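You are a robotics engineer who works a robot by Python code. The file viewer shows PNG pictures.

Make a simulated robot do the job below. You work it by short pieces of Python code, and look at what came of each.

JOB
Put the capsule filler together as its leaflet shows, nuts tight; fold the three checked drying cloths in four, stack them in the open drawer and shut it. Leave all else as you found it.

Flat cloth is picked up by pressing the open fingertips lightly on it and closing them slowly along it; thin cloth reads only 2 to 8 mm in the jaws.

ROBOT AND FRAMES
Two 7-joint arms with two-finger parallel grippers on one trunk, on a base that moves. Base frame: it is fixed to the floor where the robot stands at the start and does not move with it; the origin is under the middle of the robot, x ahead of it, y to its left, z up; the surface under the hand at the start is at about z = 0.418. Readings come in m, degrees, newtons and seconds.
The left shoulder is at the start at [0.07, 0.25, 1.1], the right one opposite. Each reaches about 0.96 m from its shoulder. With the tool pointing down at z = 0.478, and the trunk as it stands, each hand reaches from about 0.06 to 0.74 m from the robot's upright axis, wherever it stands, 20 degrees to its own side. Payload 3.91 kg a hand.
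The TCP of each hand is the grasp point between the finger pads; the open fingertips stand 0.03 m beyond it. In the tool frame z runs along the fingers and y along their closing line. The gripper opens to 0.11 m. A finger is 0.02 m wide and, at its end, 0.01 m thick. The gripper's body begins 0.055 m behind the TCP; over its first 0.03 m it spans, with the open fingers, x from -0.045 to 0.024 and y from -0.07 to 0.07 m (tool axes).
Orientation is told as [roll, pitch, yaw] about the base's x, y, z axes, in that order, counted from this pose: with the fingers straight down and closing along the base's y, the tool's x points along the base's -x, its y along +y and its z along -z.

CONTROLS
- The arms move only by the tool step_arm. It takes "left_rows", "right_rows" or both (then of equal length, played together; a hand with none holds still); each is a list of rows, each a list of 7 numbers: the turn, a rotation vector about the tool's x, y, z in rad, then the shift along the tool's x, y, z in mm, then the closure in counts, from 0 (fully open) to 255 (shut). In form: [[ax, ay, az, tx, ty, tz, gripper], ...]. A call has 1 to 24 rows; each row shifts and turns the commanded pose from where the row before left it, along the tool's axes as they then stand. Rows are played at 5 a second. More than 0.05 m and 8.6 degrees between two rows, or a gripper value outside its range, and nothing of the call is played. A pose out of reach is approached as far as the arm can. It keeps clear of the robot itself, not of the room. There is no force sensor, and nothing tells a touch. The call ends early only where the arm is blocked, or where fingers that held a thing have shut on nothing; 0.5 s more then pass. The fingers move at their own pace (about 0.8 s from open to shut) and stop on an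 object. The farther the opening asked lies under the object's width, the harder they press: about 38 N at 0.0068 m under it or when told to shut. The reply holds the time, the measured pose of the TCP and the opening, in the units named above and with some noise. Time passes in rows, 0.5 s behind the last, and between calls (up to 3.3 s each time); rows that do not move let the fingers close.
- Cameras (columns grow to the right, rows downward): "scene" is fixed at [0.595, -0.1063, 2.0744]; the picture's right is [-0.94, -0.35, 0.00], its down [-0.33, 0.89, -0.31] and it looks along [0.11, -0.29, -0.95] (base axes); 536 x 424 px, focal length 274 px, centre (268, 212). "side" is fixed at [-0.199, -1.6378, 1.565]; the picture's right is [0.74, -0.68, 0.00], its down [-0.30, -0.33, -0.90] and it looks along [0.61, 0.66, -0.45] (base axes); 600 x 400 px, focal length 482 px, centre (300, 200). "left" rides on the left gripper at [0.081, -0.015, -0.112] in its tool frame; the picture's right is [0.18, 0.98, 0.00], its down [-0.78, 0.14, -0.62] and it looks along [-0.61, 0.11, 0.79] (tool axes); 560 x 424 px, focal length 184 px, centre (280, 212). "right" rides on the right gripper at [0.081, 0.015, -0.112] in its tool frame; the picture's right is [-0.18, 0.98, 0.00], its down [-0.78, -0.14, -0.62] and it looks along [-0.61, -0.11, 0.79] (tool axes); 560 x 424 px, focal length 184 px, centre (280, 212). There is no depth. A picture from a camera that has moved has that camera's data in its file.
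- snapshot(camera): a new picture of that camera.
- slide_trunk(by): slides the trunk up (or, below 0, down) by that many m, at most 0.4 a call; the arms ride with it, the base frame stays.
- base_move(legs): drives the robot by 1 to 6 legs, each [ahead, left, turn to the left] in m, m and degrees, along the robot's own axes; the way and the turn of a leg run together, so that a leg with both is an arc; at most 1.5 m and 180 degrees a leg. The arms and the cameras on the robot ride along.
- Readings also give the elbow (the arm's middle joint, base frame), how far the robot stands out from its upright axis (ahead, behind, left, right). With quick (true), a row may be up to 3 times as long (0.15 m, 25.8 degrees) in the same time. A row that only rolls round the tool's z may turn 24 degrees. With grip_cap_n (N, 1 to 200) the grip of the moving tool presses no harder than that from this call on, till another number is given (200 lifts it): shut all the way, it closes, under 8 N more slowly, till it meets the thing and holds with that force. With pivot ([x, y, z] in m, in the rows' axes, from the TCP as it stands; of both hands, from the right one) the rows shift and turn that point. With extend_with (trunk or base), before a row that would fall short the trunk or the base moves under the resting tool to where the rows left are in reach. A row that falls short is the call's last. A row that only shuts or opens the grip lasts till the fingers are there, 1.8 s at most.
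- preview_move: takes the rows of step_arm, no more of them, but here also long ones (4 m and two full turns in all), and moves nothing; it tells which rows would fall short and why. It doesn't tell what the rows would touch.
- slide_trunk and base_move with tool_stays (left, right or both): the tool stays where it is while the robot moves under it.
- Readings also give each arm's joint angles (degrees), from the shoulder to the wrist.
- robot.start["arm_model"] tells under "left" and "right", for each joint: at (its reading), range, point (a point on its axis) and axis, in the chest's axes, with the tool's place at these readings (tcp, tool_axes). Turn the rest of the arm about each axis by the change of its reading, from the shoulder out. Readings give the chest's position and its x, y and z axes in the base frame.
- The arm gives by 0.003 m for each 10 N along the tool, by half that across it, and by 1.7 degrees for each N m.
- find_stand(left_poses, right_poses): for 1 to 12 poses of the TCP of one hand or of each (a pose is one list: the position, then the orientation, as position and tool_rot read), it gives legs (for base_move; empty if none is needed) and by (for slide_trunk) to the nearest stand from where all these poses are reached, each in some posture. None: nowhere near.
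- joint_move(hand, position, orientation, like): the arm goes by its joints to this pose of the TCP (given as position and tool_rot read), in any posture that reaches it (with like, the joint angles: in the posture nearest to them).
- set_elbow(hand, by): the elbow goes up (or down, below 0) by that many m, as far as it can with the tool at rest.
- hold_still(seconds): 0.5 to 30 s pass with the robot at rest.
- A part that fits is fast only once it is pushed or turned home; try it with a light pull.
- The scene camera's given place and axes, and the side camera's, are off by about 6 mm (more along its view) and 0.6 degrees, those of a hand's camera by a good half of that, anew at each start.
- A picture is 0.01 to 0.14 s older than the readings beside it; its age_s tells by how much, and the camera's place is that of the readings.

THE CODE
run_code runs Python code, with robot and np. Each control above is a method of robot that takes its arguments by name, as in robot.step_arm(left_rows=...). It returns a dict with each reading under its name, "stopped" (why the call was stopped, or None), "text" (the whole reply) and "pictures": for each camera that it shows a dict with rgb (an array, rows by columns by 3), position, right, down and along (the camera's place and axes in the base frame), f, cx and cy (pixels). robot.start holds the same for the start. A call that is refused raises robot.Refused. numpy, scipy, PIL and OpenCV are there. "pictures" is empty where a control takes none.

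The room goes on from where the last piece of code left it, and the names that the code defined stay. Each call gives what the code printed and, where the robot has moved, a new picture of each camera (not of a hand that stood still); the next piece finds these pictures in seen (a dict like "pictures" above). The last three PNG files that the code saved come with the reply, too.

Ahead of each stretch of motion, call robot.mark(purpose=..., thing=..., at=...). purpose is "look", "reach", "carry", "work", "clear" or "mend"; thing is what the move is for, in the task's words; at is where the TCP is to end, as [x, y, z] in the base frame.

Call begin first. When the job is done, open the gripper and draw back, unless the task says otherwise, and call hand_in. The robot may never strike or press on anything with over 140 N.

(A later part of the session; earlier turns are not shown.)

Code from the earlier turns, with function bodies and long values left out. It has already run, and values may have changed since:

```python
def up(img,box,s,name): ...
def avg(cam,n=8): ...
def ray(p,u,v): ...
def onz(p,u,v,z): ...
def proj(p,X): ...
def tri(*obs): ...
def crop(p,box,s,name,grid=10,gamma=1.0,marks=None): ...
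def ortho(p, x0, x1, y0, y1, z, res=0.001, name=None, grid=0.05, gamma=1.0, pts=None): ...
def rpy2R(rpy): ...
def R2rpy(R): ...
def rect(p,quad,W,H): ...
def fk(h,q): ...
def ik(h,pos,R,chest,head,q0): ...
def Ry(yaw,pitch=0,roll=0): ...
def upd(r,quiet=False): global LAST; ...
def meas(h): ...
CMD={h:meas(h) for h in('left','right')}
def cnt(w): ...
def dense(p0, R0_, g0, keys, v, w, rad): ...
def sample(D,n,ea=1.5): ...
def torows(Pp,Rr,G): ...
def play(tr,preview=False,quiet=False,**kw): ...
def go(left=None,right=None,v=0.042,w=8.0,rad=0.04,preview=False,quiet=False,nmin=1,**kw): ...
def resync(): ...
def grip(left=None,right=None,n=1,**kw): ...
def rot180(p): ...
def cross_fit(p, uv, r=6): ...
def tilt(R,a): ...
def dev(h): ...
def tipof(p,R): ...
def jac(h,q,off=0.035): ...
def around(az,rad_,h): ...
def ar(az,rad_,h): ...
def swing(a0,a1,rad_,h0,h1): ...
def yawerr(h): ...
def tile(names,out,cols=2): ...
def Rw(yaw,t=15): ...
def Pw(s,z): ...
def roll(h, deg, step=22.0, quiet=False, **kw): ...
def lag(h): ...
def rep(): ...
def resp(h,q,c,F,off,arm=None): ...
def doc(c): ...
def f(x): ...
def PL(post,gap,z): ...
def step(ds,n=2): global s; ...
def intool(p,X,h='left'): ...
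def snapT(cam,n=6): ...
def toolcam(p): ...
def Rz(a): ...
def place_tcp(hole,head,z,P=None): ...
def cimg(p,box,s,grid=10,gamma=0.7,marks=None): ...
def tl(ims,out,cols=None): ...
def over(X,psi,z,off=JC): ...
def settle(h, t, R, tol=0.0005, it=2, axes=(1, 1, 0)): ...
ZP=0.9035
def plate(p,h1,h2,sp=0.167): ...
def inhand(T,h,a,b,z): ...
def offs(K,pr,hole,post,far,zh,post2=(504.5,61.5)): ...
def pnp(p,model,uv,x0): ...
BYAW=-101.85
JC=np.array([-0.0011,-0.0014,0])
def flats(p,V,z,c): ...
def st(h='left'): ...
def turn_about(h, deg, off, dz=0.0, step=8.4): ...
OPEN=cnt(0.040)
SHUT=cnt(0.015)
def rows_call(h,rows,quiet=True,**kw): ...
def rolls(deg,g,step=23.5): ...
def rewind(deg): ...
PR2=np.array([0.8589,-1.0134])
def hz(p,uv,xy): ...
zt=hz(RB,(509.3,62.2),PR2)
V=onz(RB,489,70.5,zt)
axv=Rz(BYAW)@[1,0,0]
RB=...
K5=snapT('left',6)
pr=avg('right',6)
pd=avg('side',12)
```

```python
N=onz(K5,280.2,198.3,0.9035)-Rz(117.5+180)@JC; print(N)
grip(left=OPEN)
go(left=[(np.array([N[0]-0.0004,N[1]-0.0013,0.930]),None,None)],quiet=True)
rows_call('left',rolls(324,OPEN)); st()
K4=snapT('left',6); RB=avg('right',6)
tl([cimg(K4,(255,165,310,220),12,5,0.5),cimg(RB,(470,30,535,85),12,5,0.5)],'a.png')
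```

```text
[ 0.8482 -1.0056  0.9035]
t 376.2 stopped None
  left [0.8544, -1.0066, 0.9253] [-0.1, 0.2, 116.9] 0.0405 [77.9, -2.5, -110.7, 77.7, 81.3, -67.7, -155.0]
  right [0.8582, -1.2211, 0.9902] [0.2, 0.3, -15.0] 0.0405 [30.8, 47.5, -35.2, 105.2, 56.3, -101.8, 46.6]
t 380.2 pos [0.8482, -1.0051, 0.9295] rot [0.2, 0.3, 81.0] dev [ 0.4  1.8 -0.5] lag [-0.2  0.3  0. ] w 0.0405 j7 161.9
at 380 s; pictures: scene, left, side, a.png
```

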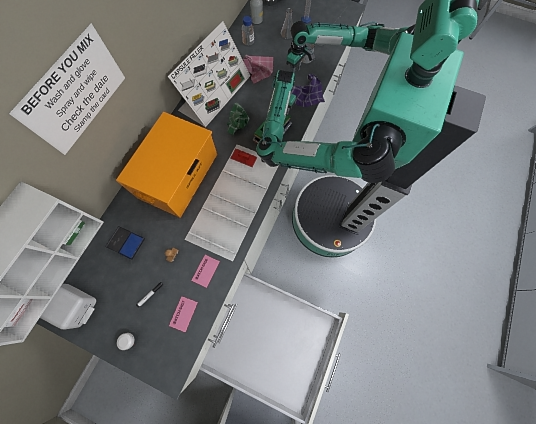

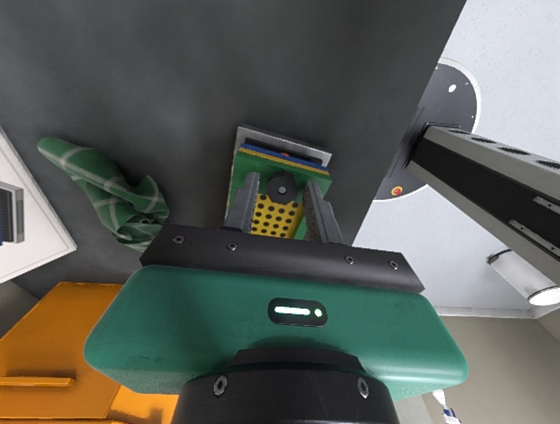

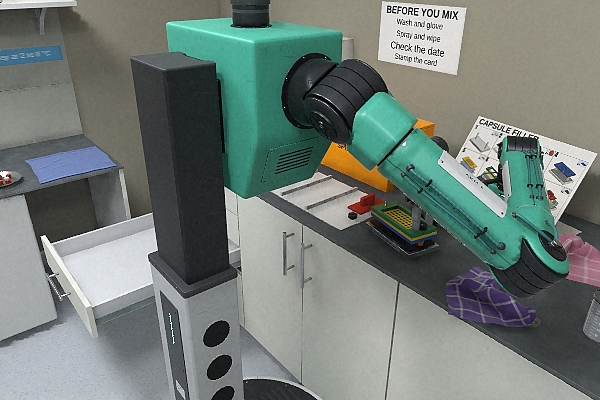

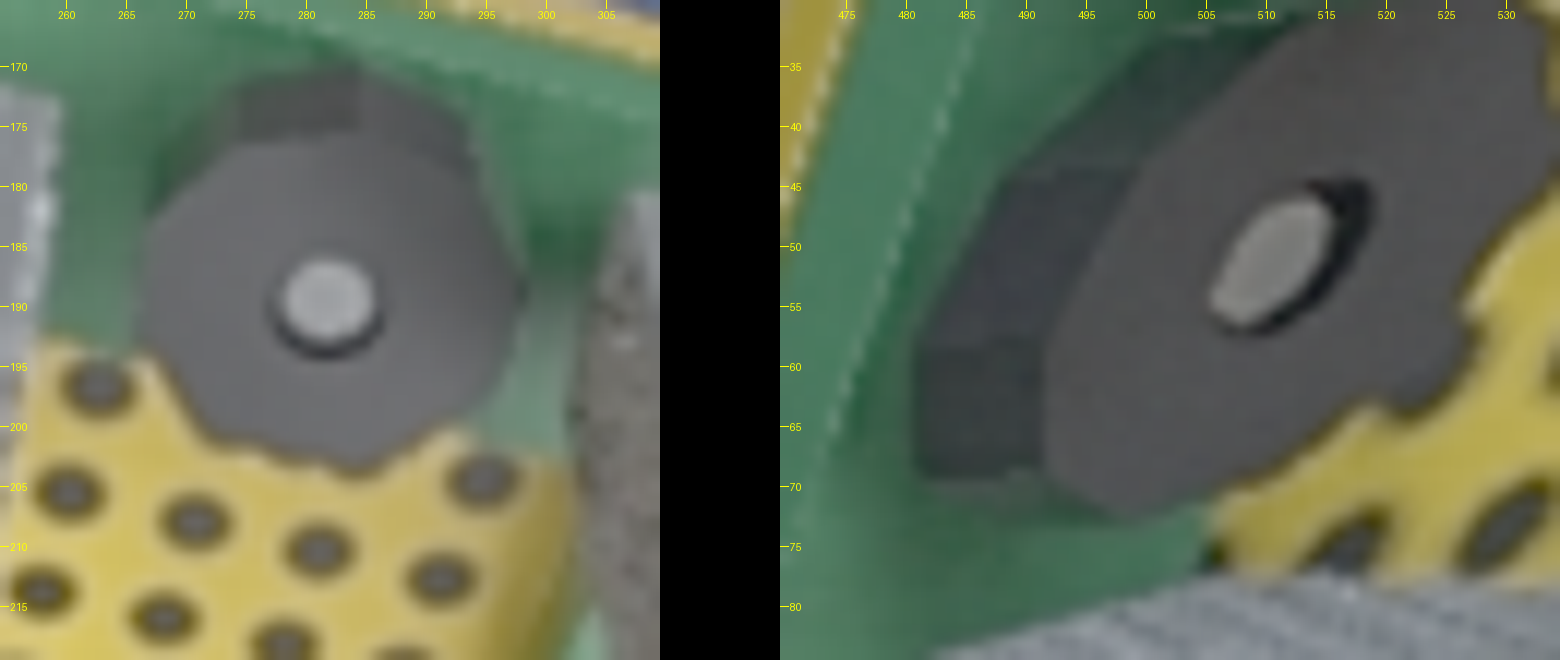

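```python
go(left=[(CMD['left'][0]+[0,-0.0012,0],None,None)],quiet=True)
grip(left=SHUT); st()
ims=[cimg(avg('right',4),(470,25,535,85),7,10,0.5)]
for k in range(3):
    rows_call('left',rolls(-12,SHUT,6)); st(); ims.append(cimg(avg('right',4),(470,25,535,85),7,10,0.5))
tl(ims,'a.png',4)
K5=snapT('left',4); tl([cimg(K5,(255,165,310,220),12,5,0.5)],'b.png')
```

```text
t 381.2 stopped None
  left [0.8479, -1.0062, 0.9294] [0.1, 0.3, 80.8] 0.0264 [57.6, 0.4, -83.6, 79.0, 57.2, -88.8, 161.7]
  right [0.8581, -1.2209, 0.9903] [0.2, 0.3, -15.0] 0.0405 [30.9, 47.5, -35.2, 105.1, 56.3, -101.7, 46.6]
t 381.2 pos [0.8479, -1.0062, 0.9294] rot [0.1, 0.3, 80.8] dev [ 0.1  1.9 -0.6] lag [-0.1  0.3  0.2] w 0.0264 j7 161.7
t 382.0 pos [0.8477, -1.0069, 0.9294] rot [0.2, 0.2, 70.2] dev [-0.1  1.2 -0.6] lag [-0.2  0.2 -1.2] w 0.0276 j7 151.6
t 382.7 pos [0.8476, -1.0065, 0.9291] rot [0.1, 0.3, 57.4] dev [-0.2  1.6 -0.9] lag [-0.1  0.3 -0.4] w 0.0276 j7 139.8
t 383.4 pos [0.8478, -1.0064, 0.9291] rot [0.2, 0.1, 44.9] dev [-0.   1.7 -0.9] lag [-0.2  0.1  0.1] w 0.0264 j7 127.7
at 383 s; pictures: scene, left, side, a.png, b.png
```

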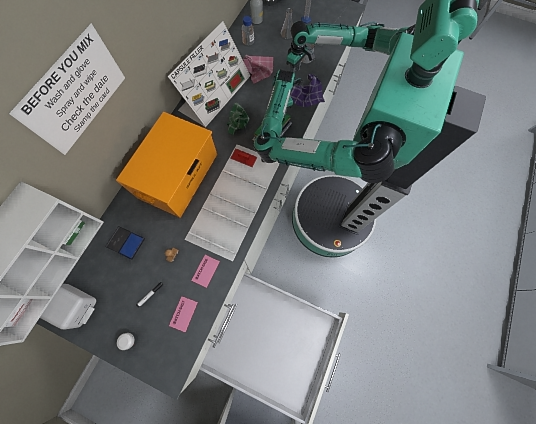

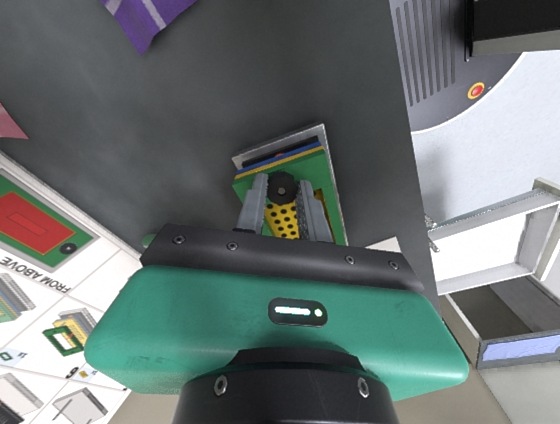

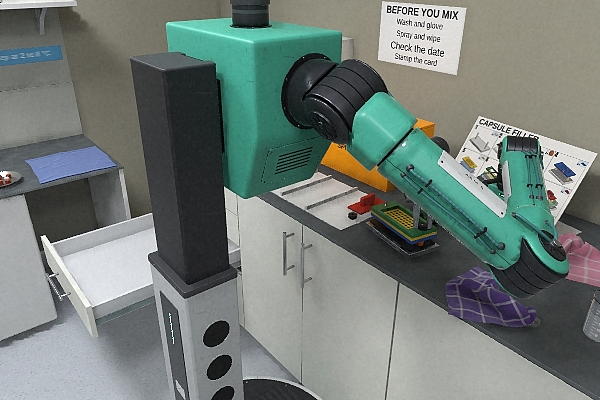

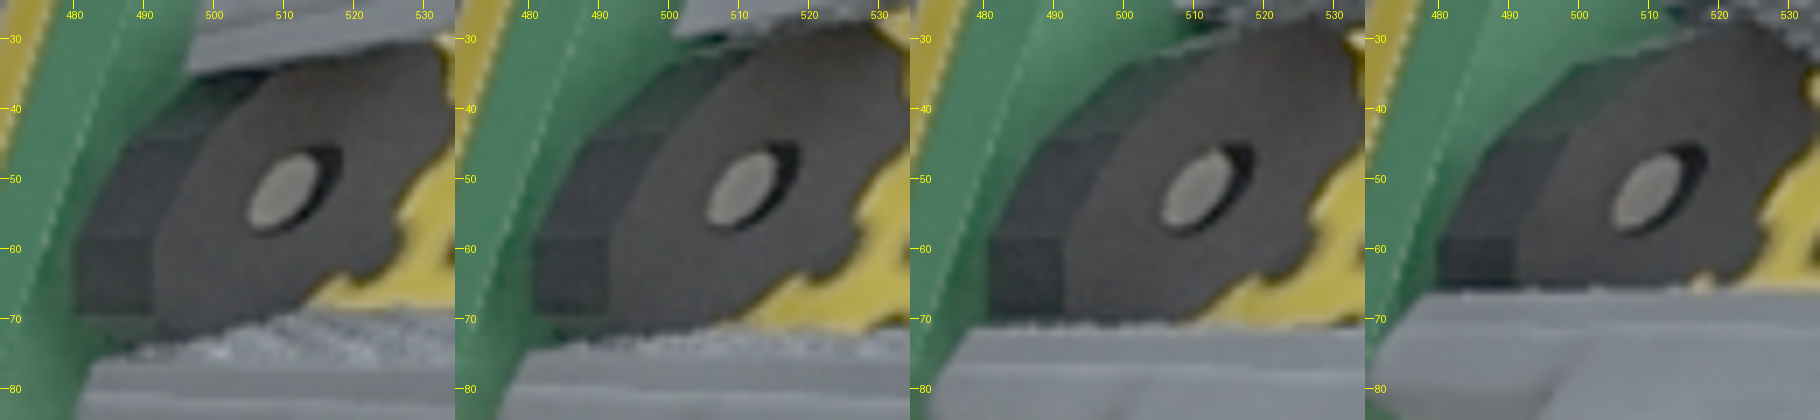

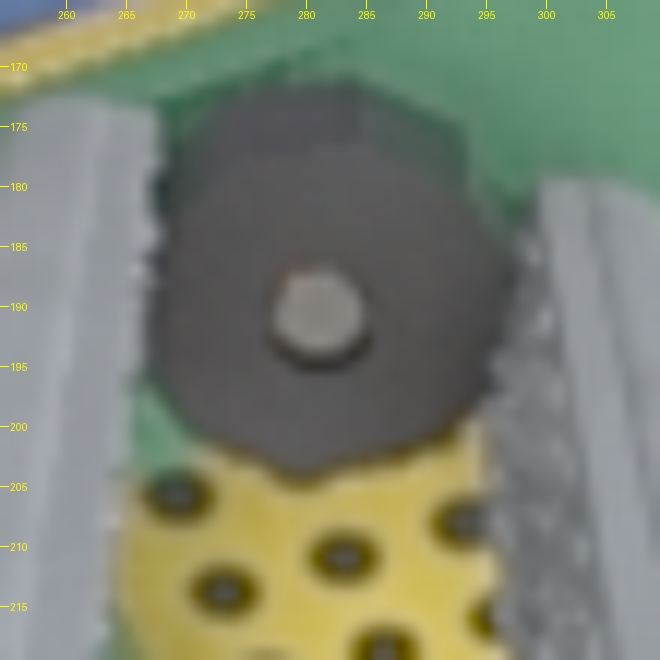

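```python
import inspect
from PIL import Image
pl=snapT('left',8); pr=snapT('right',8); ps=avg('side',8); pc=avg('scene',8)
Image.fromarray(np.clip(pl['rgb'],0,255).astype('uint8')).resize((1120,848),Image.LANCZOS).save('l.png')
Image.fromarray(np.clip(pr['rgb'],0,255).astype('uint8')).resize((1120,848),Image.LANCZOS).save('r.png')
Image.fromarray(np.clip(pc['rgb'],0,255).astype('uint8')).resize((1072,848),Image.LANCZOS).save('c.png')
```

```text
at 383 s; pictures: l.png, r.png, c.png
```

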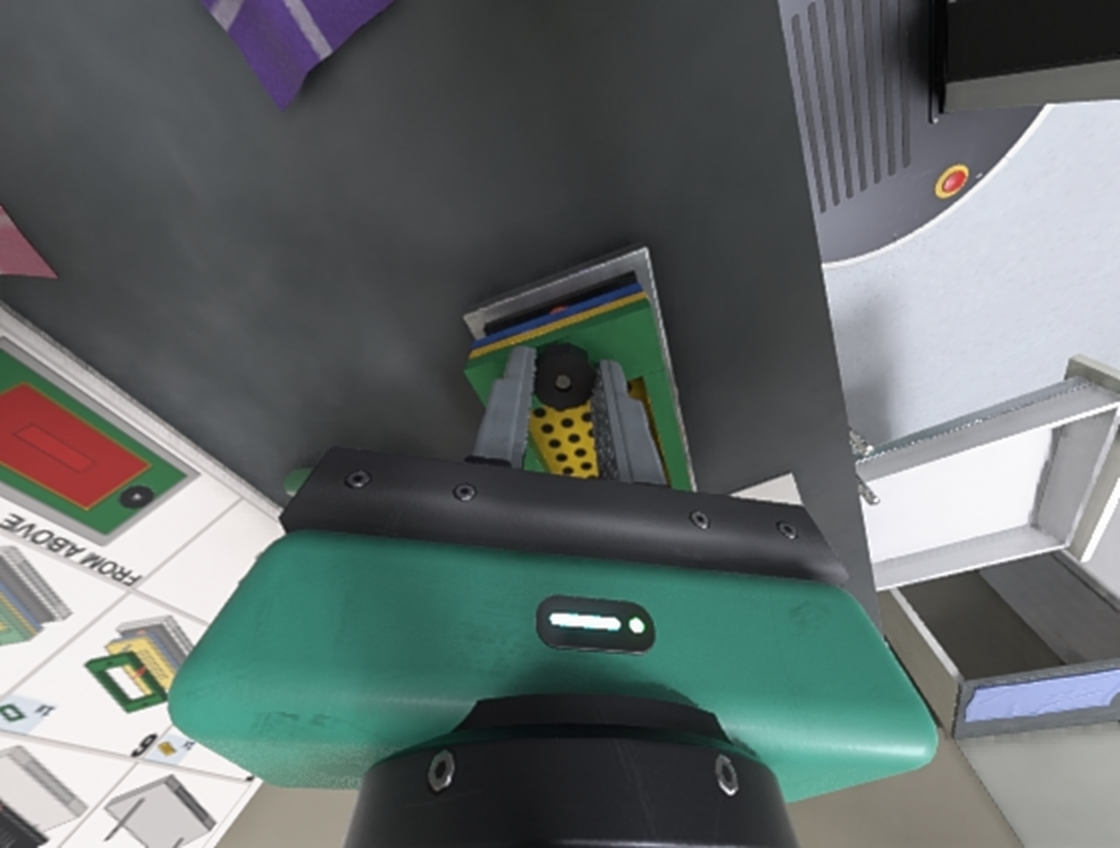

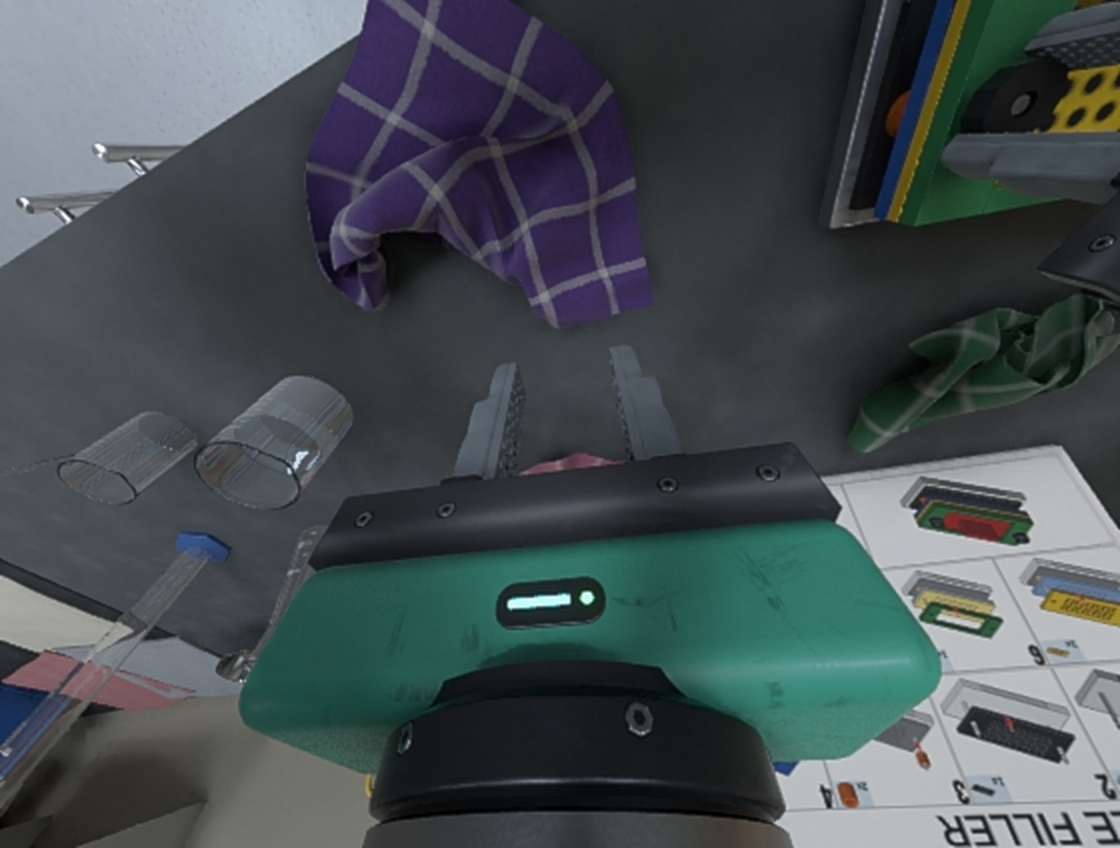

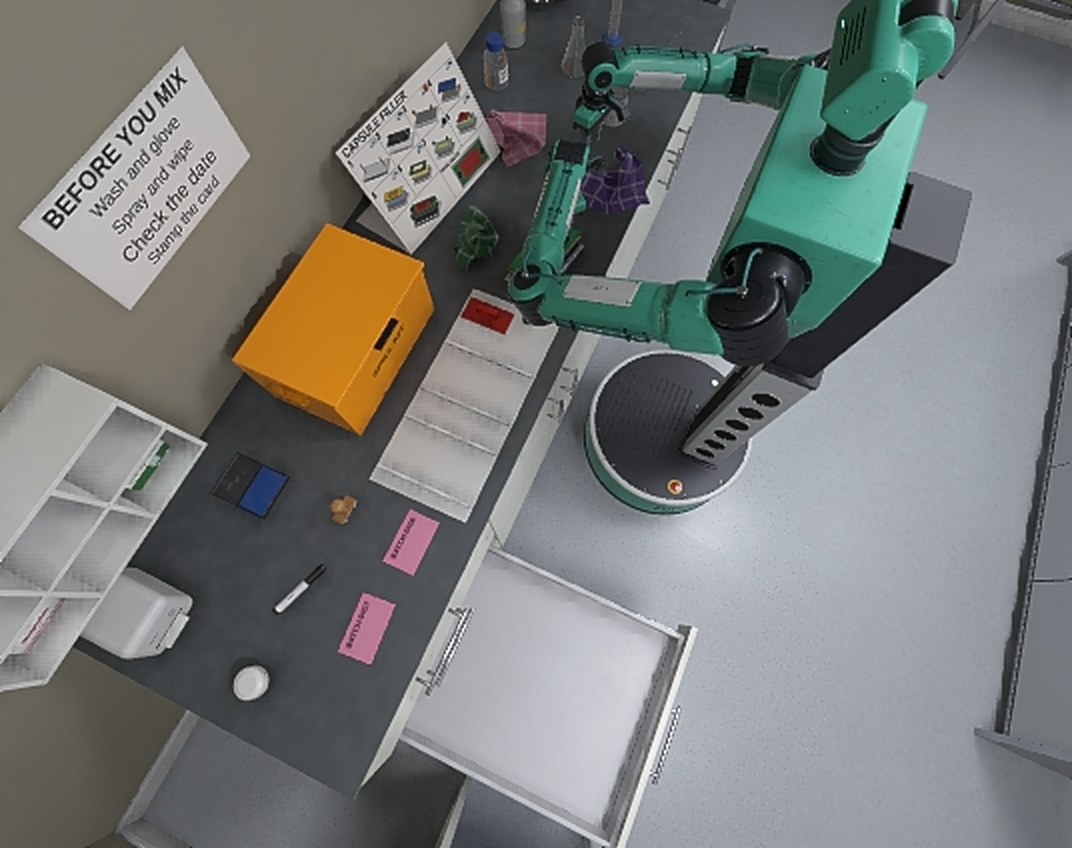

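```python
robot.mark(purpose='clear',thing='nut A',at=[0.848,-1.008,0.97])
grip(left=OPEN)
robot.mark(purpose='reach',thing='nut B',at=[0.851,-0.751,0.856])
t=over((0.8517,-0.750),60,0.905)
go(left=[((0.848,-1.008,0.972),Ry(45),OPEN),((0.85,-0.79,0.972),Ry(58),OPEN),(t,Ry(60),OPEN)],rad=0.03)
pB=snapT('left',8)
crop(pB,(130,0,430,240),4,'l.png',grid=20,gamma=0.7)
st()
```

```text
t 383.9 stopped None
  left [0.8487, -1.0065, 0.9292] [-0.2, 0.4, 44.7] 0.0402 [61.3, 0.6, -88.2, 79.0, 61.5, -85.5, 127.6]
  right [0.8584, -1.221, 0.9902] [0.2, 0.3, -15.0] 0.0405 [30.9, 47.5, -35.2, 105.1, 56.3, -101.8, 46.6]
t 386.5 stopped None
  left [0.8535, -0.7494, 0.9043] [0.1, 0.1, 59.8] 0.0402 [56.5, 35.4, -86.3, 103.2, 59.6, -80.9, 133.1]
  right [0.8583, -1.2206, 0.9904] [0.2, 0.3, -15.0] 0.0405 [30.9, 47.5, -35.1, 105.1, 56.4, -101.7, 46.5]
  err left [ 0.8  2.3 -0.7] [-0.04  0.14 -0.2 ] rows 10
t 386.5 pos [0.8535, -0.7494, 0.9043] rot [0.1, 0.1, 59.8] dev [ 0.8  2.3 -0.7] lag [-0.1  0.1  0.2] w 0.0402 j7 133.1
at 386 s; pictures: scene, left, side, l.png
```

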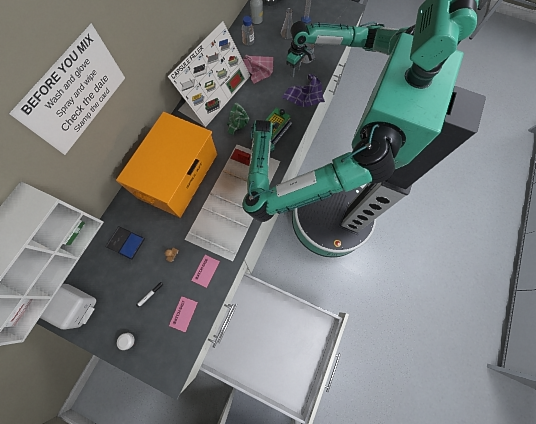

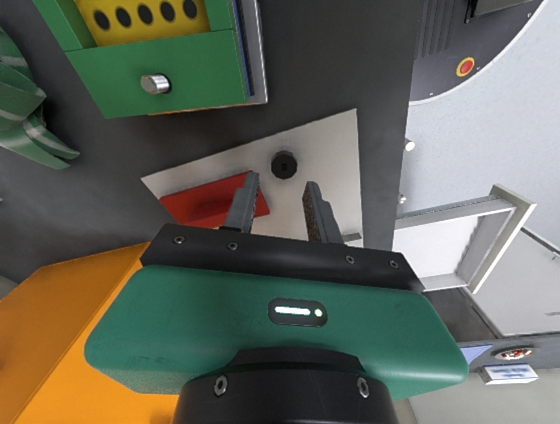

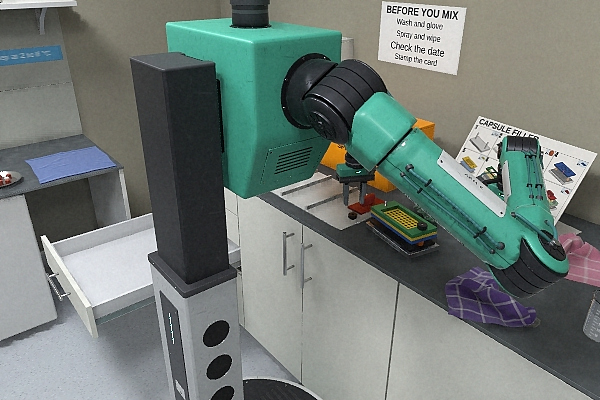

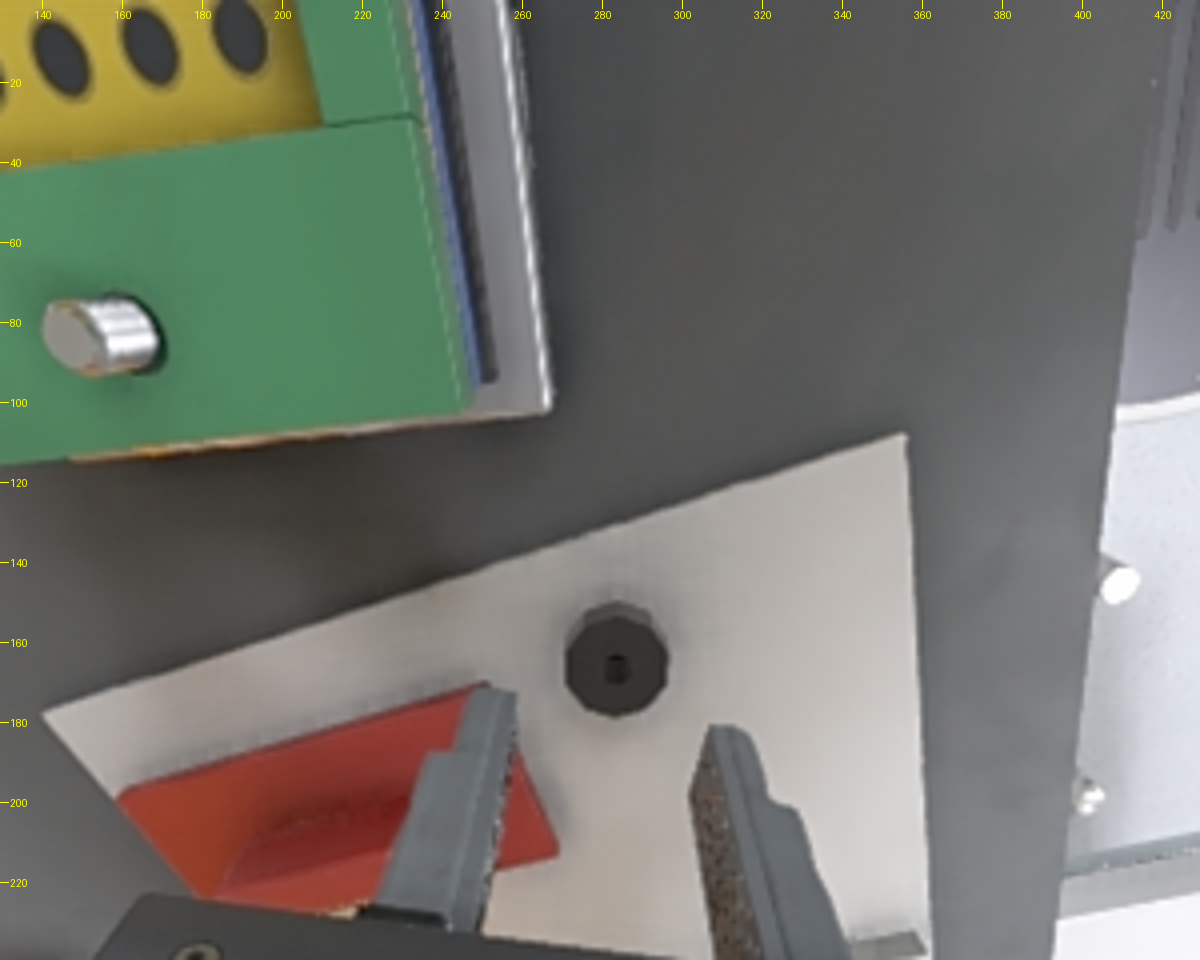

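```python
pB=snapT('left',16)
o=ortho(pB,0.825,0.90,-0.785,-0.71,0.833,res=0.0001,name='a.png',grid=0.01,gamma=0.5)
o=ortho(pB,0.865,0.915,-0.87,-0.82,ZP,res=0.00007,name='b.png',grid=0.005,gamma=0.8)
tl([Image.open('a.png'),Image.open('b.png')],'l.png')
pr=snapT('right',12)
crop(pr,(400,0,560,130),7,'r.png',grid=20,gamma=0.6)
print(Rz(60+180)@np.array([JC[0],JC[1],0]))
```

```text
[-0.0007  0.0017  0.    ]
at 386 s; pictures: b.png, l.png, r.png
```

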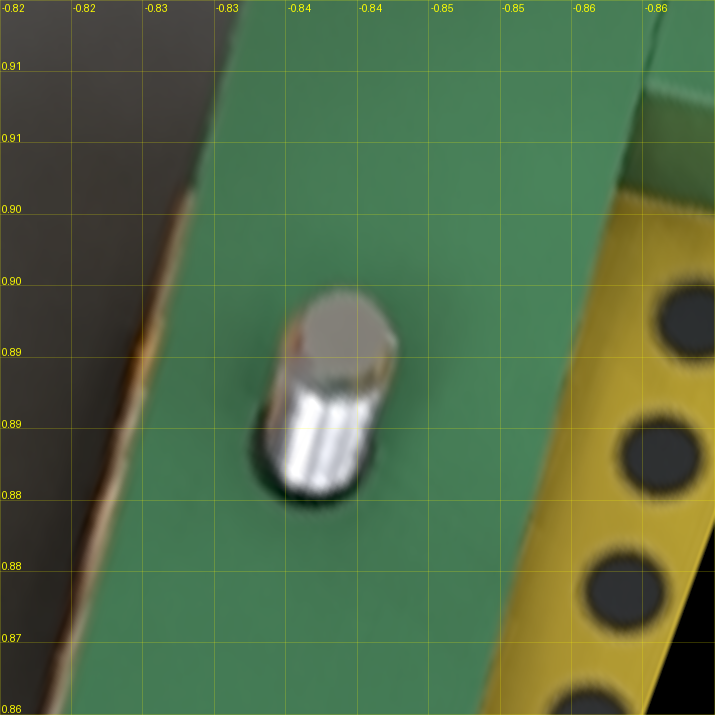

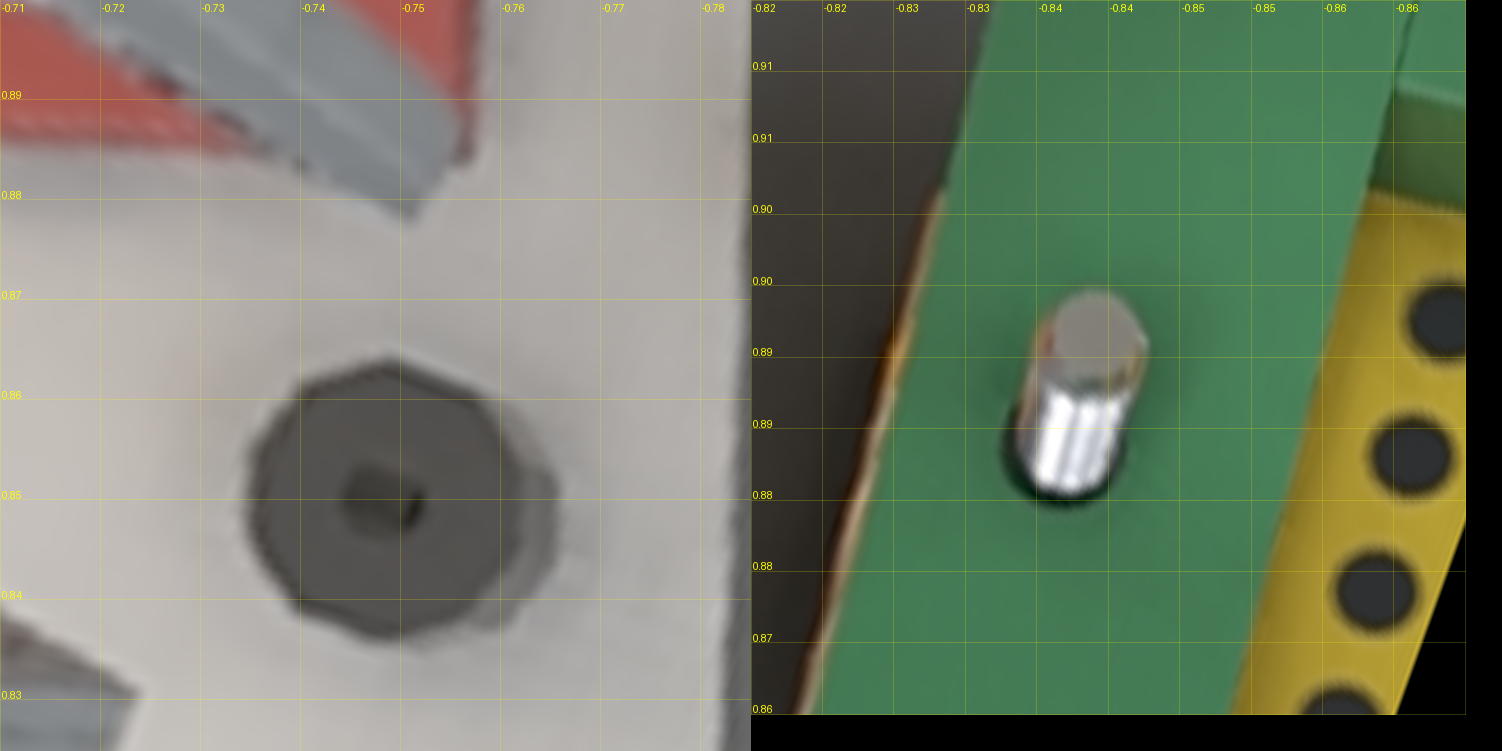

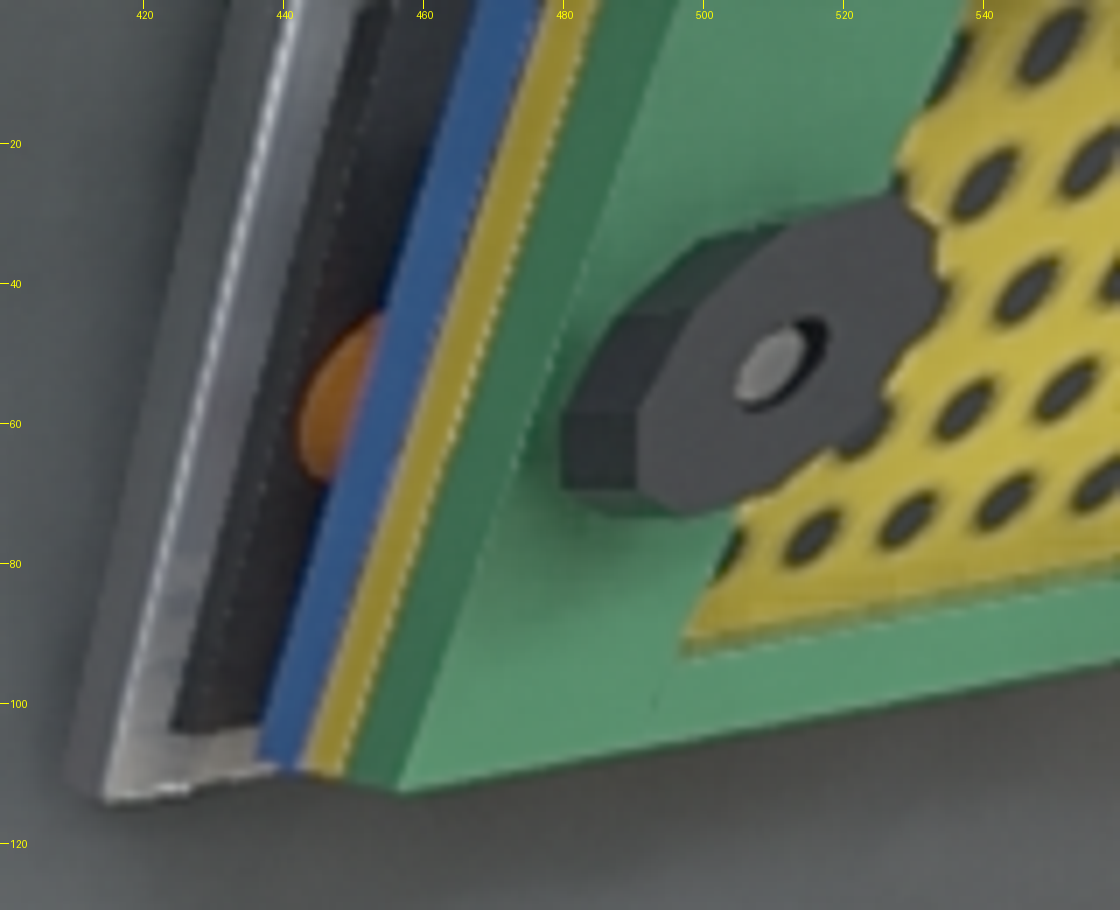

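```python
pr=snapT('right',24)
ortho(pr,0.79,0.91,-1.05,-0.95,0.890,res=0.00015,name='a.png',grid=0.01,gamma=0.6)
ortho(pB,0.83,0.95,-0.90,-0.80,0.890,res=0.00015,name='b.png',grid=0.01,gamma=0.8)
tl([Image.open('a.png'),Image.open('b.png')],'l.png')
print(pr['position'],pB['position'])
```

```text
[ 0.7841 -1.1865  1.1026] [ 0.8261 -0.8266  1.0171]
at 386 s; pictures: a.png, b.png, l.png
```

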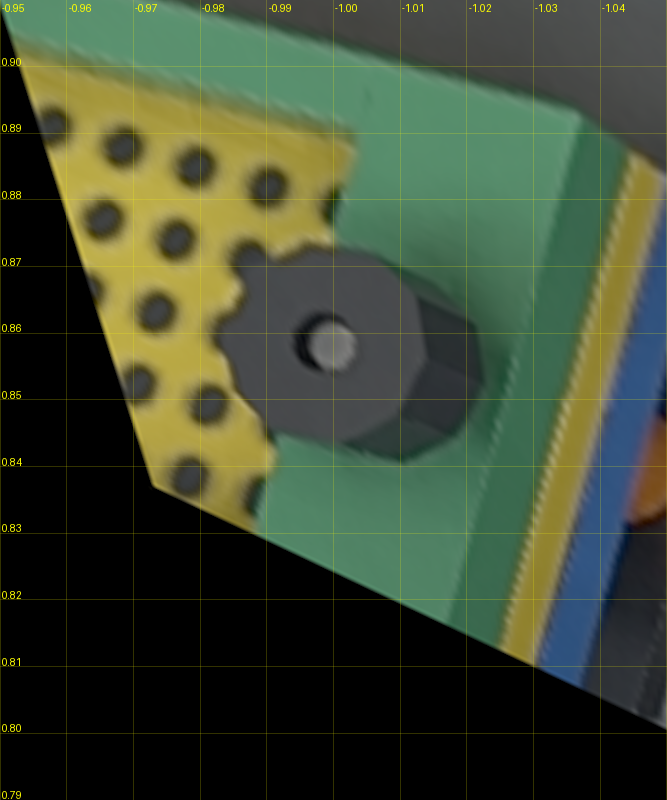

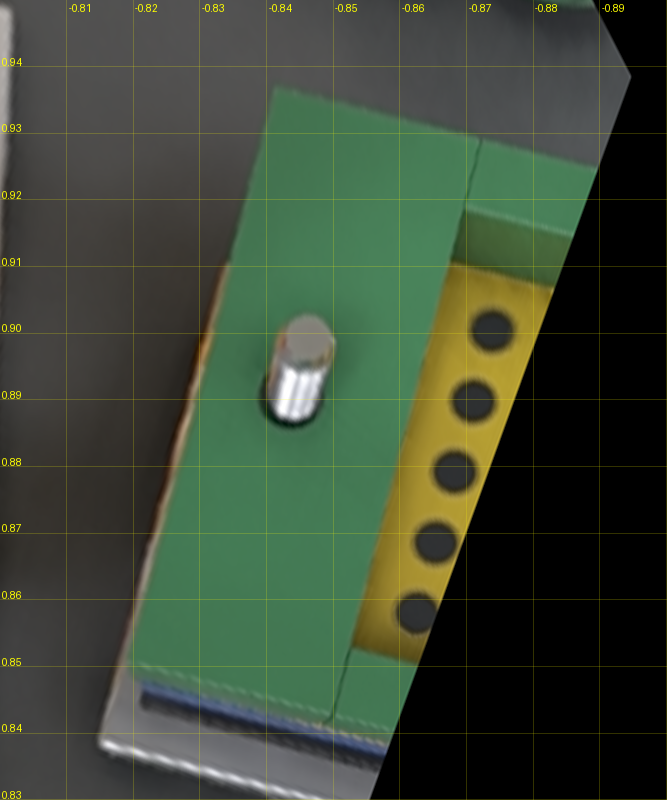

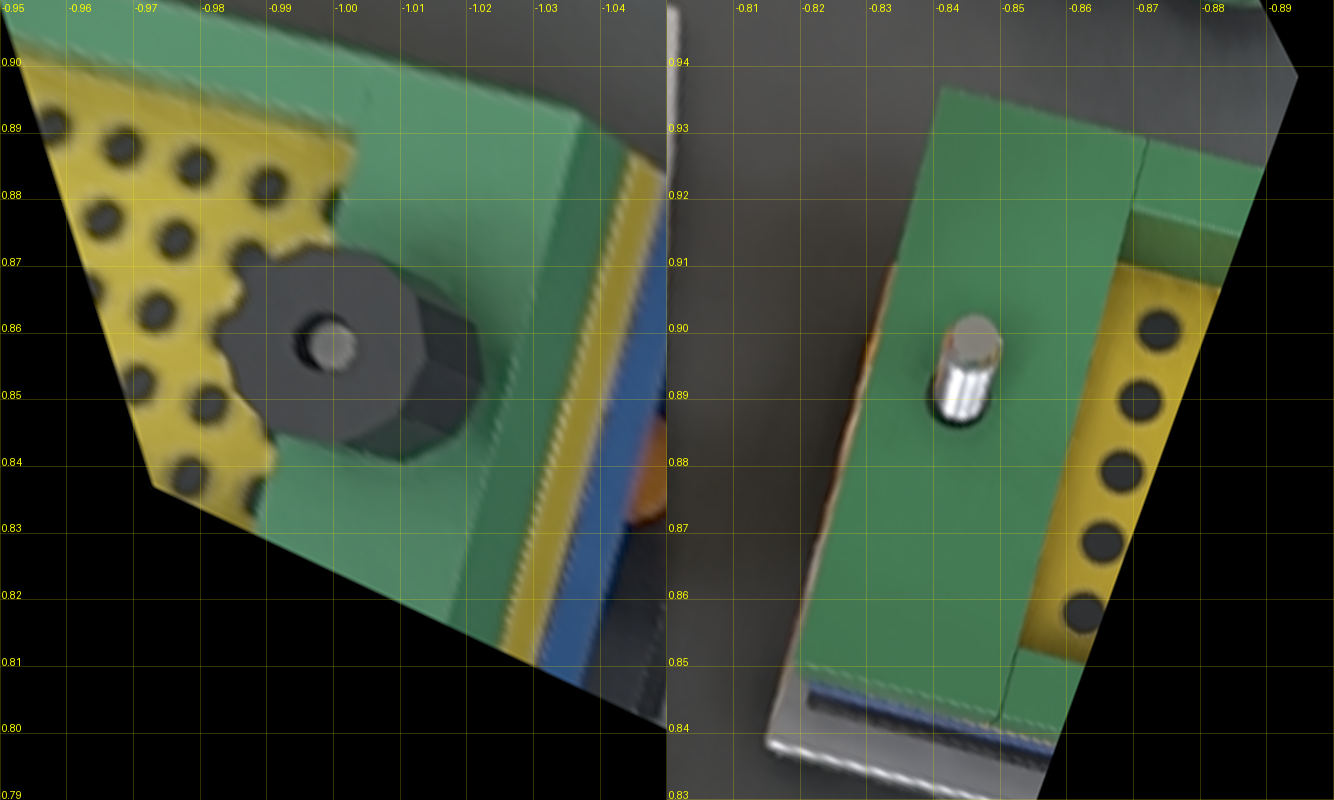

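```python
robot.mark(purpose='reach',thing='nut B',at=[0.8507,-0.7505,0.856])
tB=np.array([0.8507,-0.7505,0.856])
c=tB-np.array([0.0005,0.0015,-0.0005])
go(left=[(c+[0,0,0.02],Ry(71),cnt(0.037)),(c,Ry(71),cnt(0.037),0.02)],rad=0.01)
p=snapT('left',6)
grip(left=SHUT)
p2=snapT('left',8)
tl([cimg(p,(230,150,340,240),6,grid=20,gamma=0.55),cimg(p2,(230,150,340,240),6,grid=20,gamma=0.55,marks=[(281.3,194)])],'l.png')
st()
```

```text
t 387.6 stopped None
  left [0.8502, -0.7501, 0.8556] [-0.2, 0.1, 71.1] 0.0372 [51.2, 33.8, -85.6, 98.6, 55.1, -77.8, 142.3]
  right [0.8582, -1.2206, 0.9904] [0.2, 0.3, -15.0] 0.0405 [30.9, 47.5, -35.1, 105.1, 56.4, -101.7, 46.5]
  err left [-0.   1.9 -0.9] [-0.16 -0.16  0.1 ] rows 4
t 388.2 stopped None
  left [0.8511, -0.75, 0.8556] [-0.1, 0.1, 71.1] 0.0264 [51.3, 33.7, -85.6, 98.5, 55.2, -77.8, 142.2]
  right [0.8583, -1.2206, 0.9903] [0.2, 0.3, -15.0] 0.0405 [30.9, 47.5, -35.1, 105.1, 56.4, -101.7, 46.5]
t 388.2 pos [0.8511, -0.75, 0.8556] rot [-0.1, 0.1, 71.1] dev [ 0.9  2.  -0.9] lag [ 0.1  0.1 -0.1] w 0.0264 j7 142.2
at 388 s; pictures: scene, left, side, l.png
```

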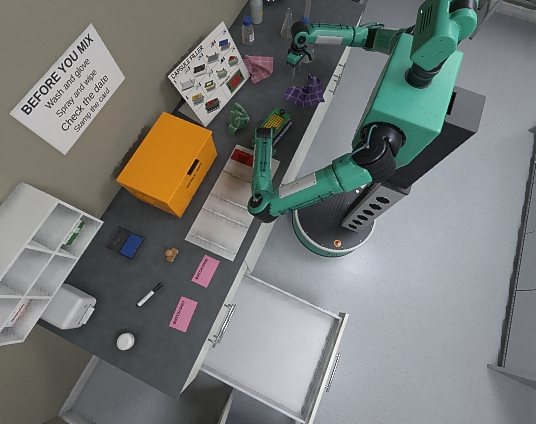

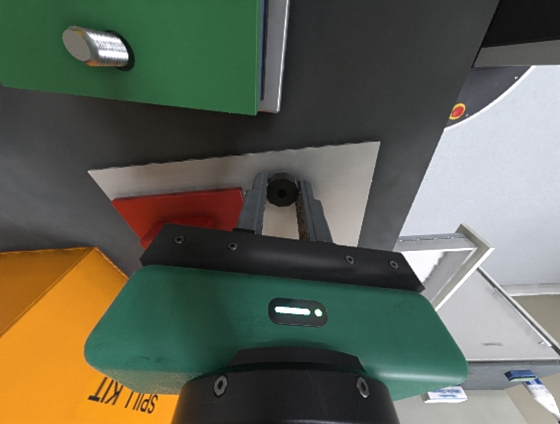

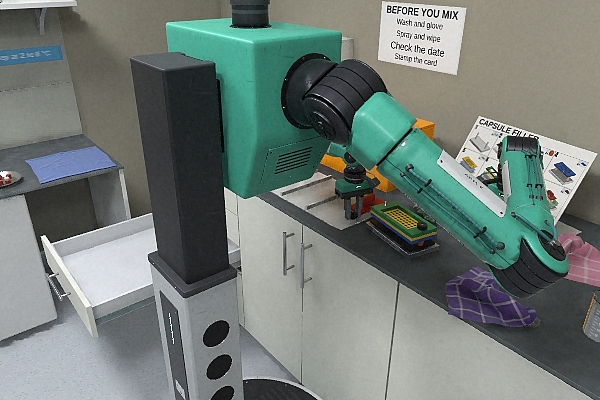

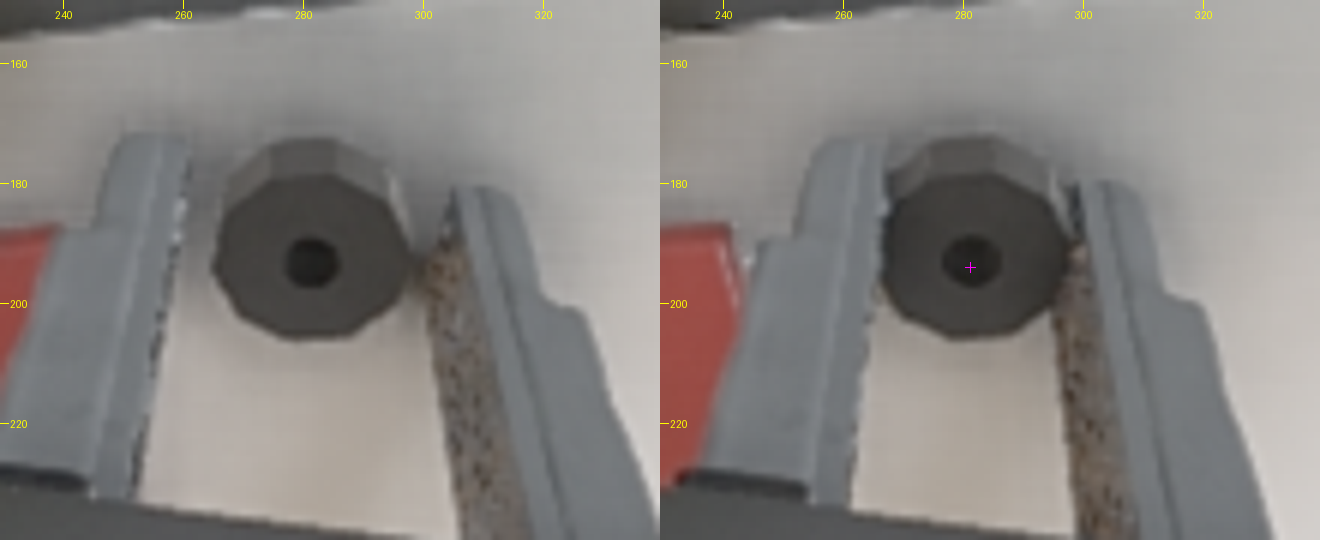

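```python
robot.mark(purpose='carry',thing='nut B',at=[0.891,-0.845,0.929])
p0=CMD['left'][0]
go(left=[(p0+[0,0,0.09],Ry(73),SHUT),((0.875,-0.81,0.962),Ry(80),SHUT),((0.8912,-0.8465,0.952),Ry(84),SHUT,0.03)],rad=0.03)
p=snapT('left',16); q=toolcam(p)
crop(p,(240,150,330,230),11,'l.png',grid=10,gamma=0.55,marks=[(281.3,194),proj(p,(0.8914,-0.8442,ZP))])
st(); print(proj(p,(0.8914,-0.8442,ZP)))
```

```text
t 390.1 stopped None
  left [0.8917, -0.8443, 0.9518] [0.2, 0.0, 84.0] 0.0264 [58.9, 21.7, -80.1, 93.8, 61.2, -89.4, 157.5]
  right [0.8582, -1.221, 0.9902] [0.2, 0.3, -15.0] 0.0405 [30.8, 47.5, -35.1, 105.1, 56.3, -101.6, 46.5]
  err left [ 0.5  2.2 -0.2] [ 0.02  0.2  -0.  ] rows 7
t 390.1 pos [0.8917, -0.8443, 0.9518] rot [0.2, 0.0, 84.0] dev [ 0.5  2.2 -0.2] lag [-0.2 -0.   0. ] w 0.0264 j7 157.5
[280.2347 176.9893]
at 390 s; pictures: scene, left, side, l.png
```

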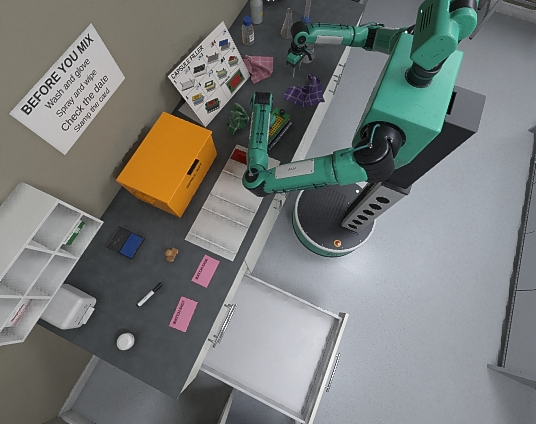

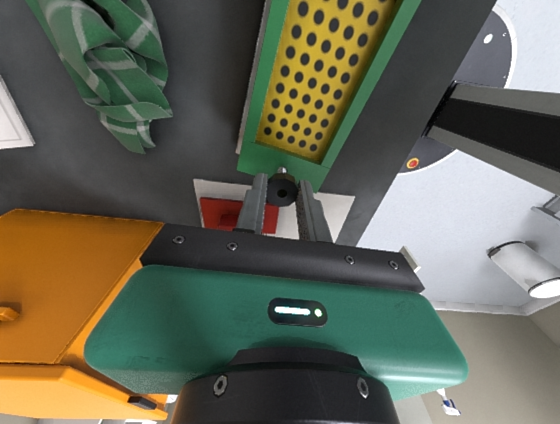

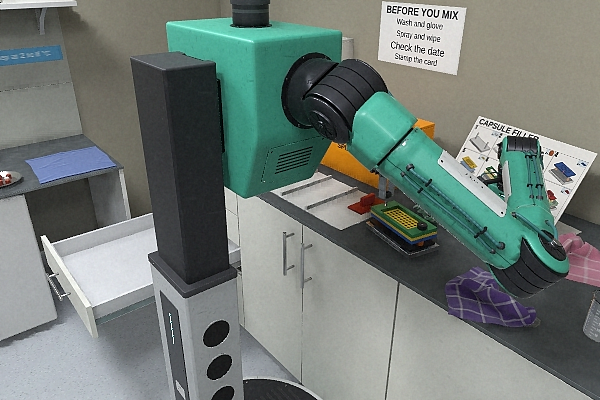

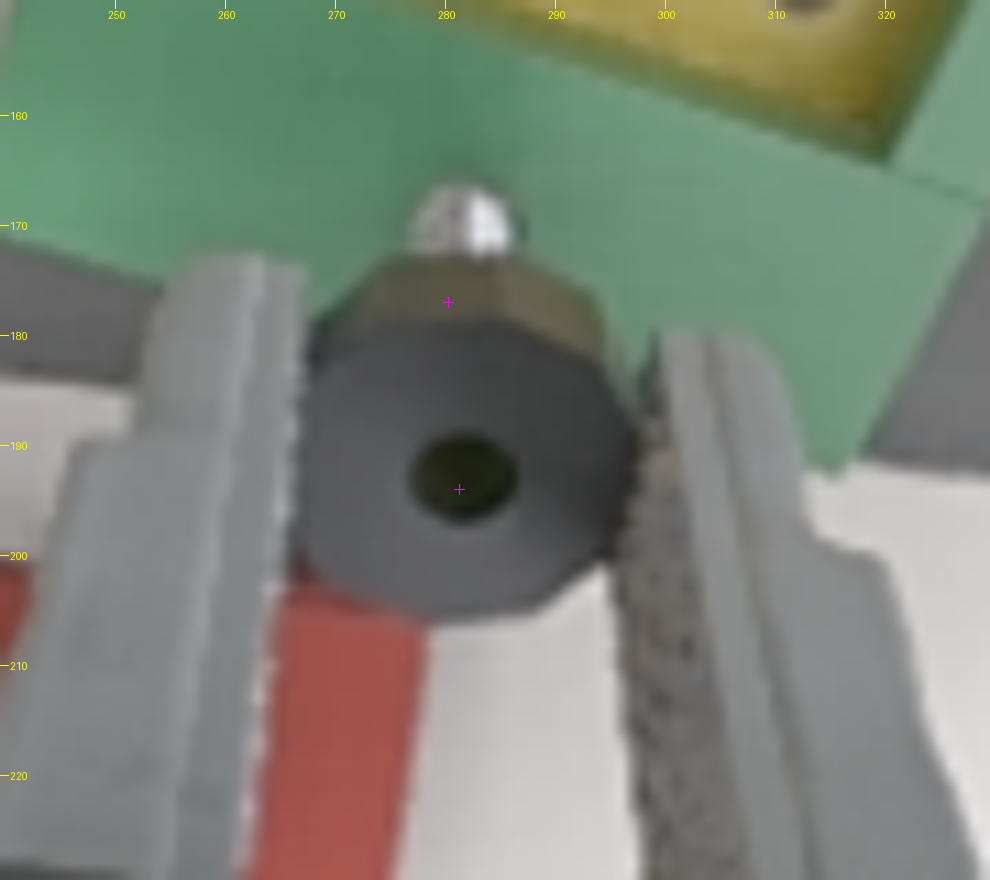

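```python
zt=p['tool'][0][2]
for zn in(-0.018,-0.0195,-0.021): print('bore',zn,onz(q,281.6,192.8,zn)*1000)
for zf in (0.889,0.890,0.891):
    print(zf,'top edge',onz(q,282.0,165.9,zf-zt)*1000,'L',onz(q,276.8,170.5,zf-zt)*1000,'R',onz(q,287.3,170.5,zf-zt)*1000)
ortho(p,0.86,0.93,-0.88,-0.81,0.890,res=0.00008,name='l.png',grid=0.005,gamma=0.8)
print(onz(p,281.6,192.8,zt-0.0195))
```

```text
bore -0.018 [  1.0652  -1.0145 -18.    ]
bore -0.0195 [  0.1487  -1.1978 -19.5   ]
bore -0.021 [ -0.7679  -1.3812 -21.    ]
0.889 top edge [  5.1271  -1.0693 -62.8   ] L [ -0.7477   3.2744 -62.8   ] R [  1.157   -7.3583 -62.8   ]
0.89 top edge [  5.5589  -0.978  -61.8   ] L [ -0.2824   3.3409 -61.8   ] R [  1.6114  -7.2311 -61.8   ]
0.891 top edge [  5.9907  -0.8867 -60.8   ] L [  0.1829   3.4074 -60.8   ] R [  2.0658  -7.1039 -60.8   ]
[ 0.8904 -0.8443  0.9323]
at 390 s; pictures: l.png
```

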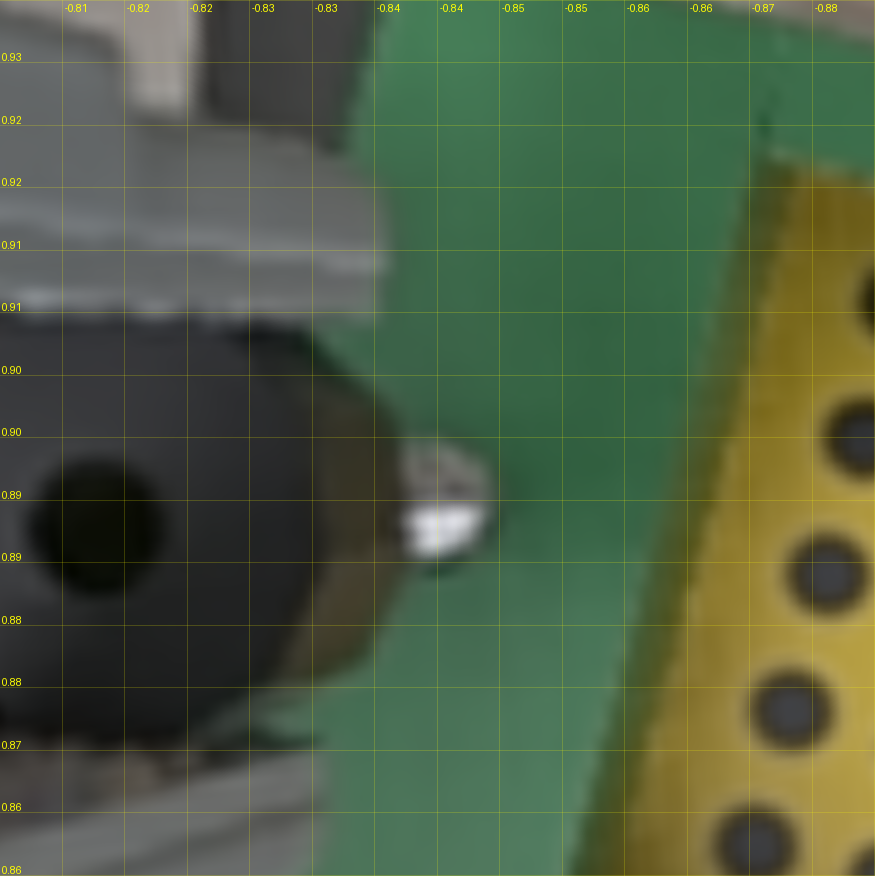

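```python
p0=CMD['left'][0].copy()
go(left=[(p0+[0,-0.0009,-0.006],Ry(84),SHUT,0.01),(np.array([p0[0],p0[1]-0.0009,0.9335]),Ry(84),SHUT,0.006)],rad=0.002,quiet=True)
st()
p=snapT('left',8)
crop(p,(240,150,330,230),9,'l.png',grid=10,gamma=0.55,marks=[(281.6,192.8)])
```

```text
t 391.4 pos [0.8919, -0.8455, 0.9329] rot [0.4, 0.0, 83.9] dev [ 0.7  1.9 -0.6] lag [-0.4 -0.   0.1] w 0.0264 j7 156.6
at 391 s; pictures: scene, left, side, l.png
```

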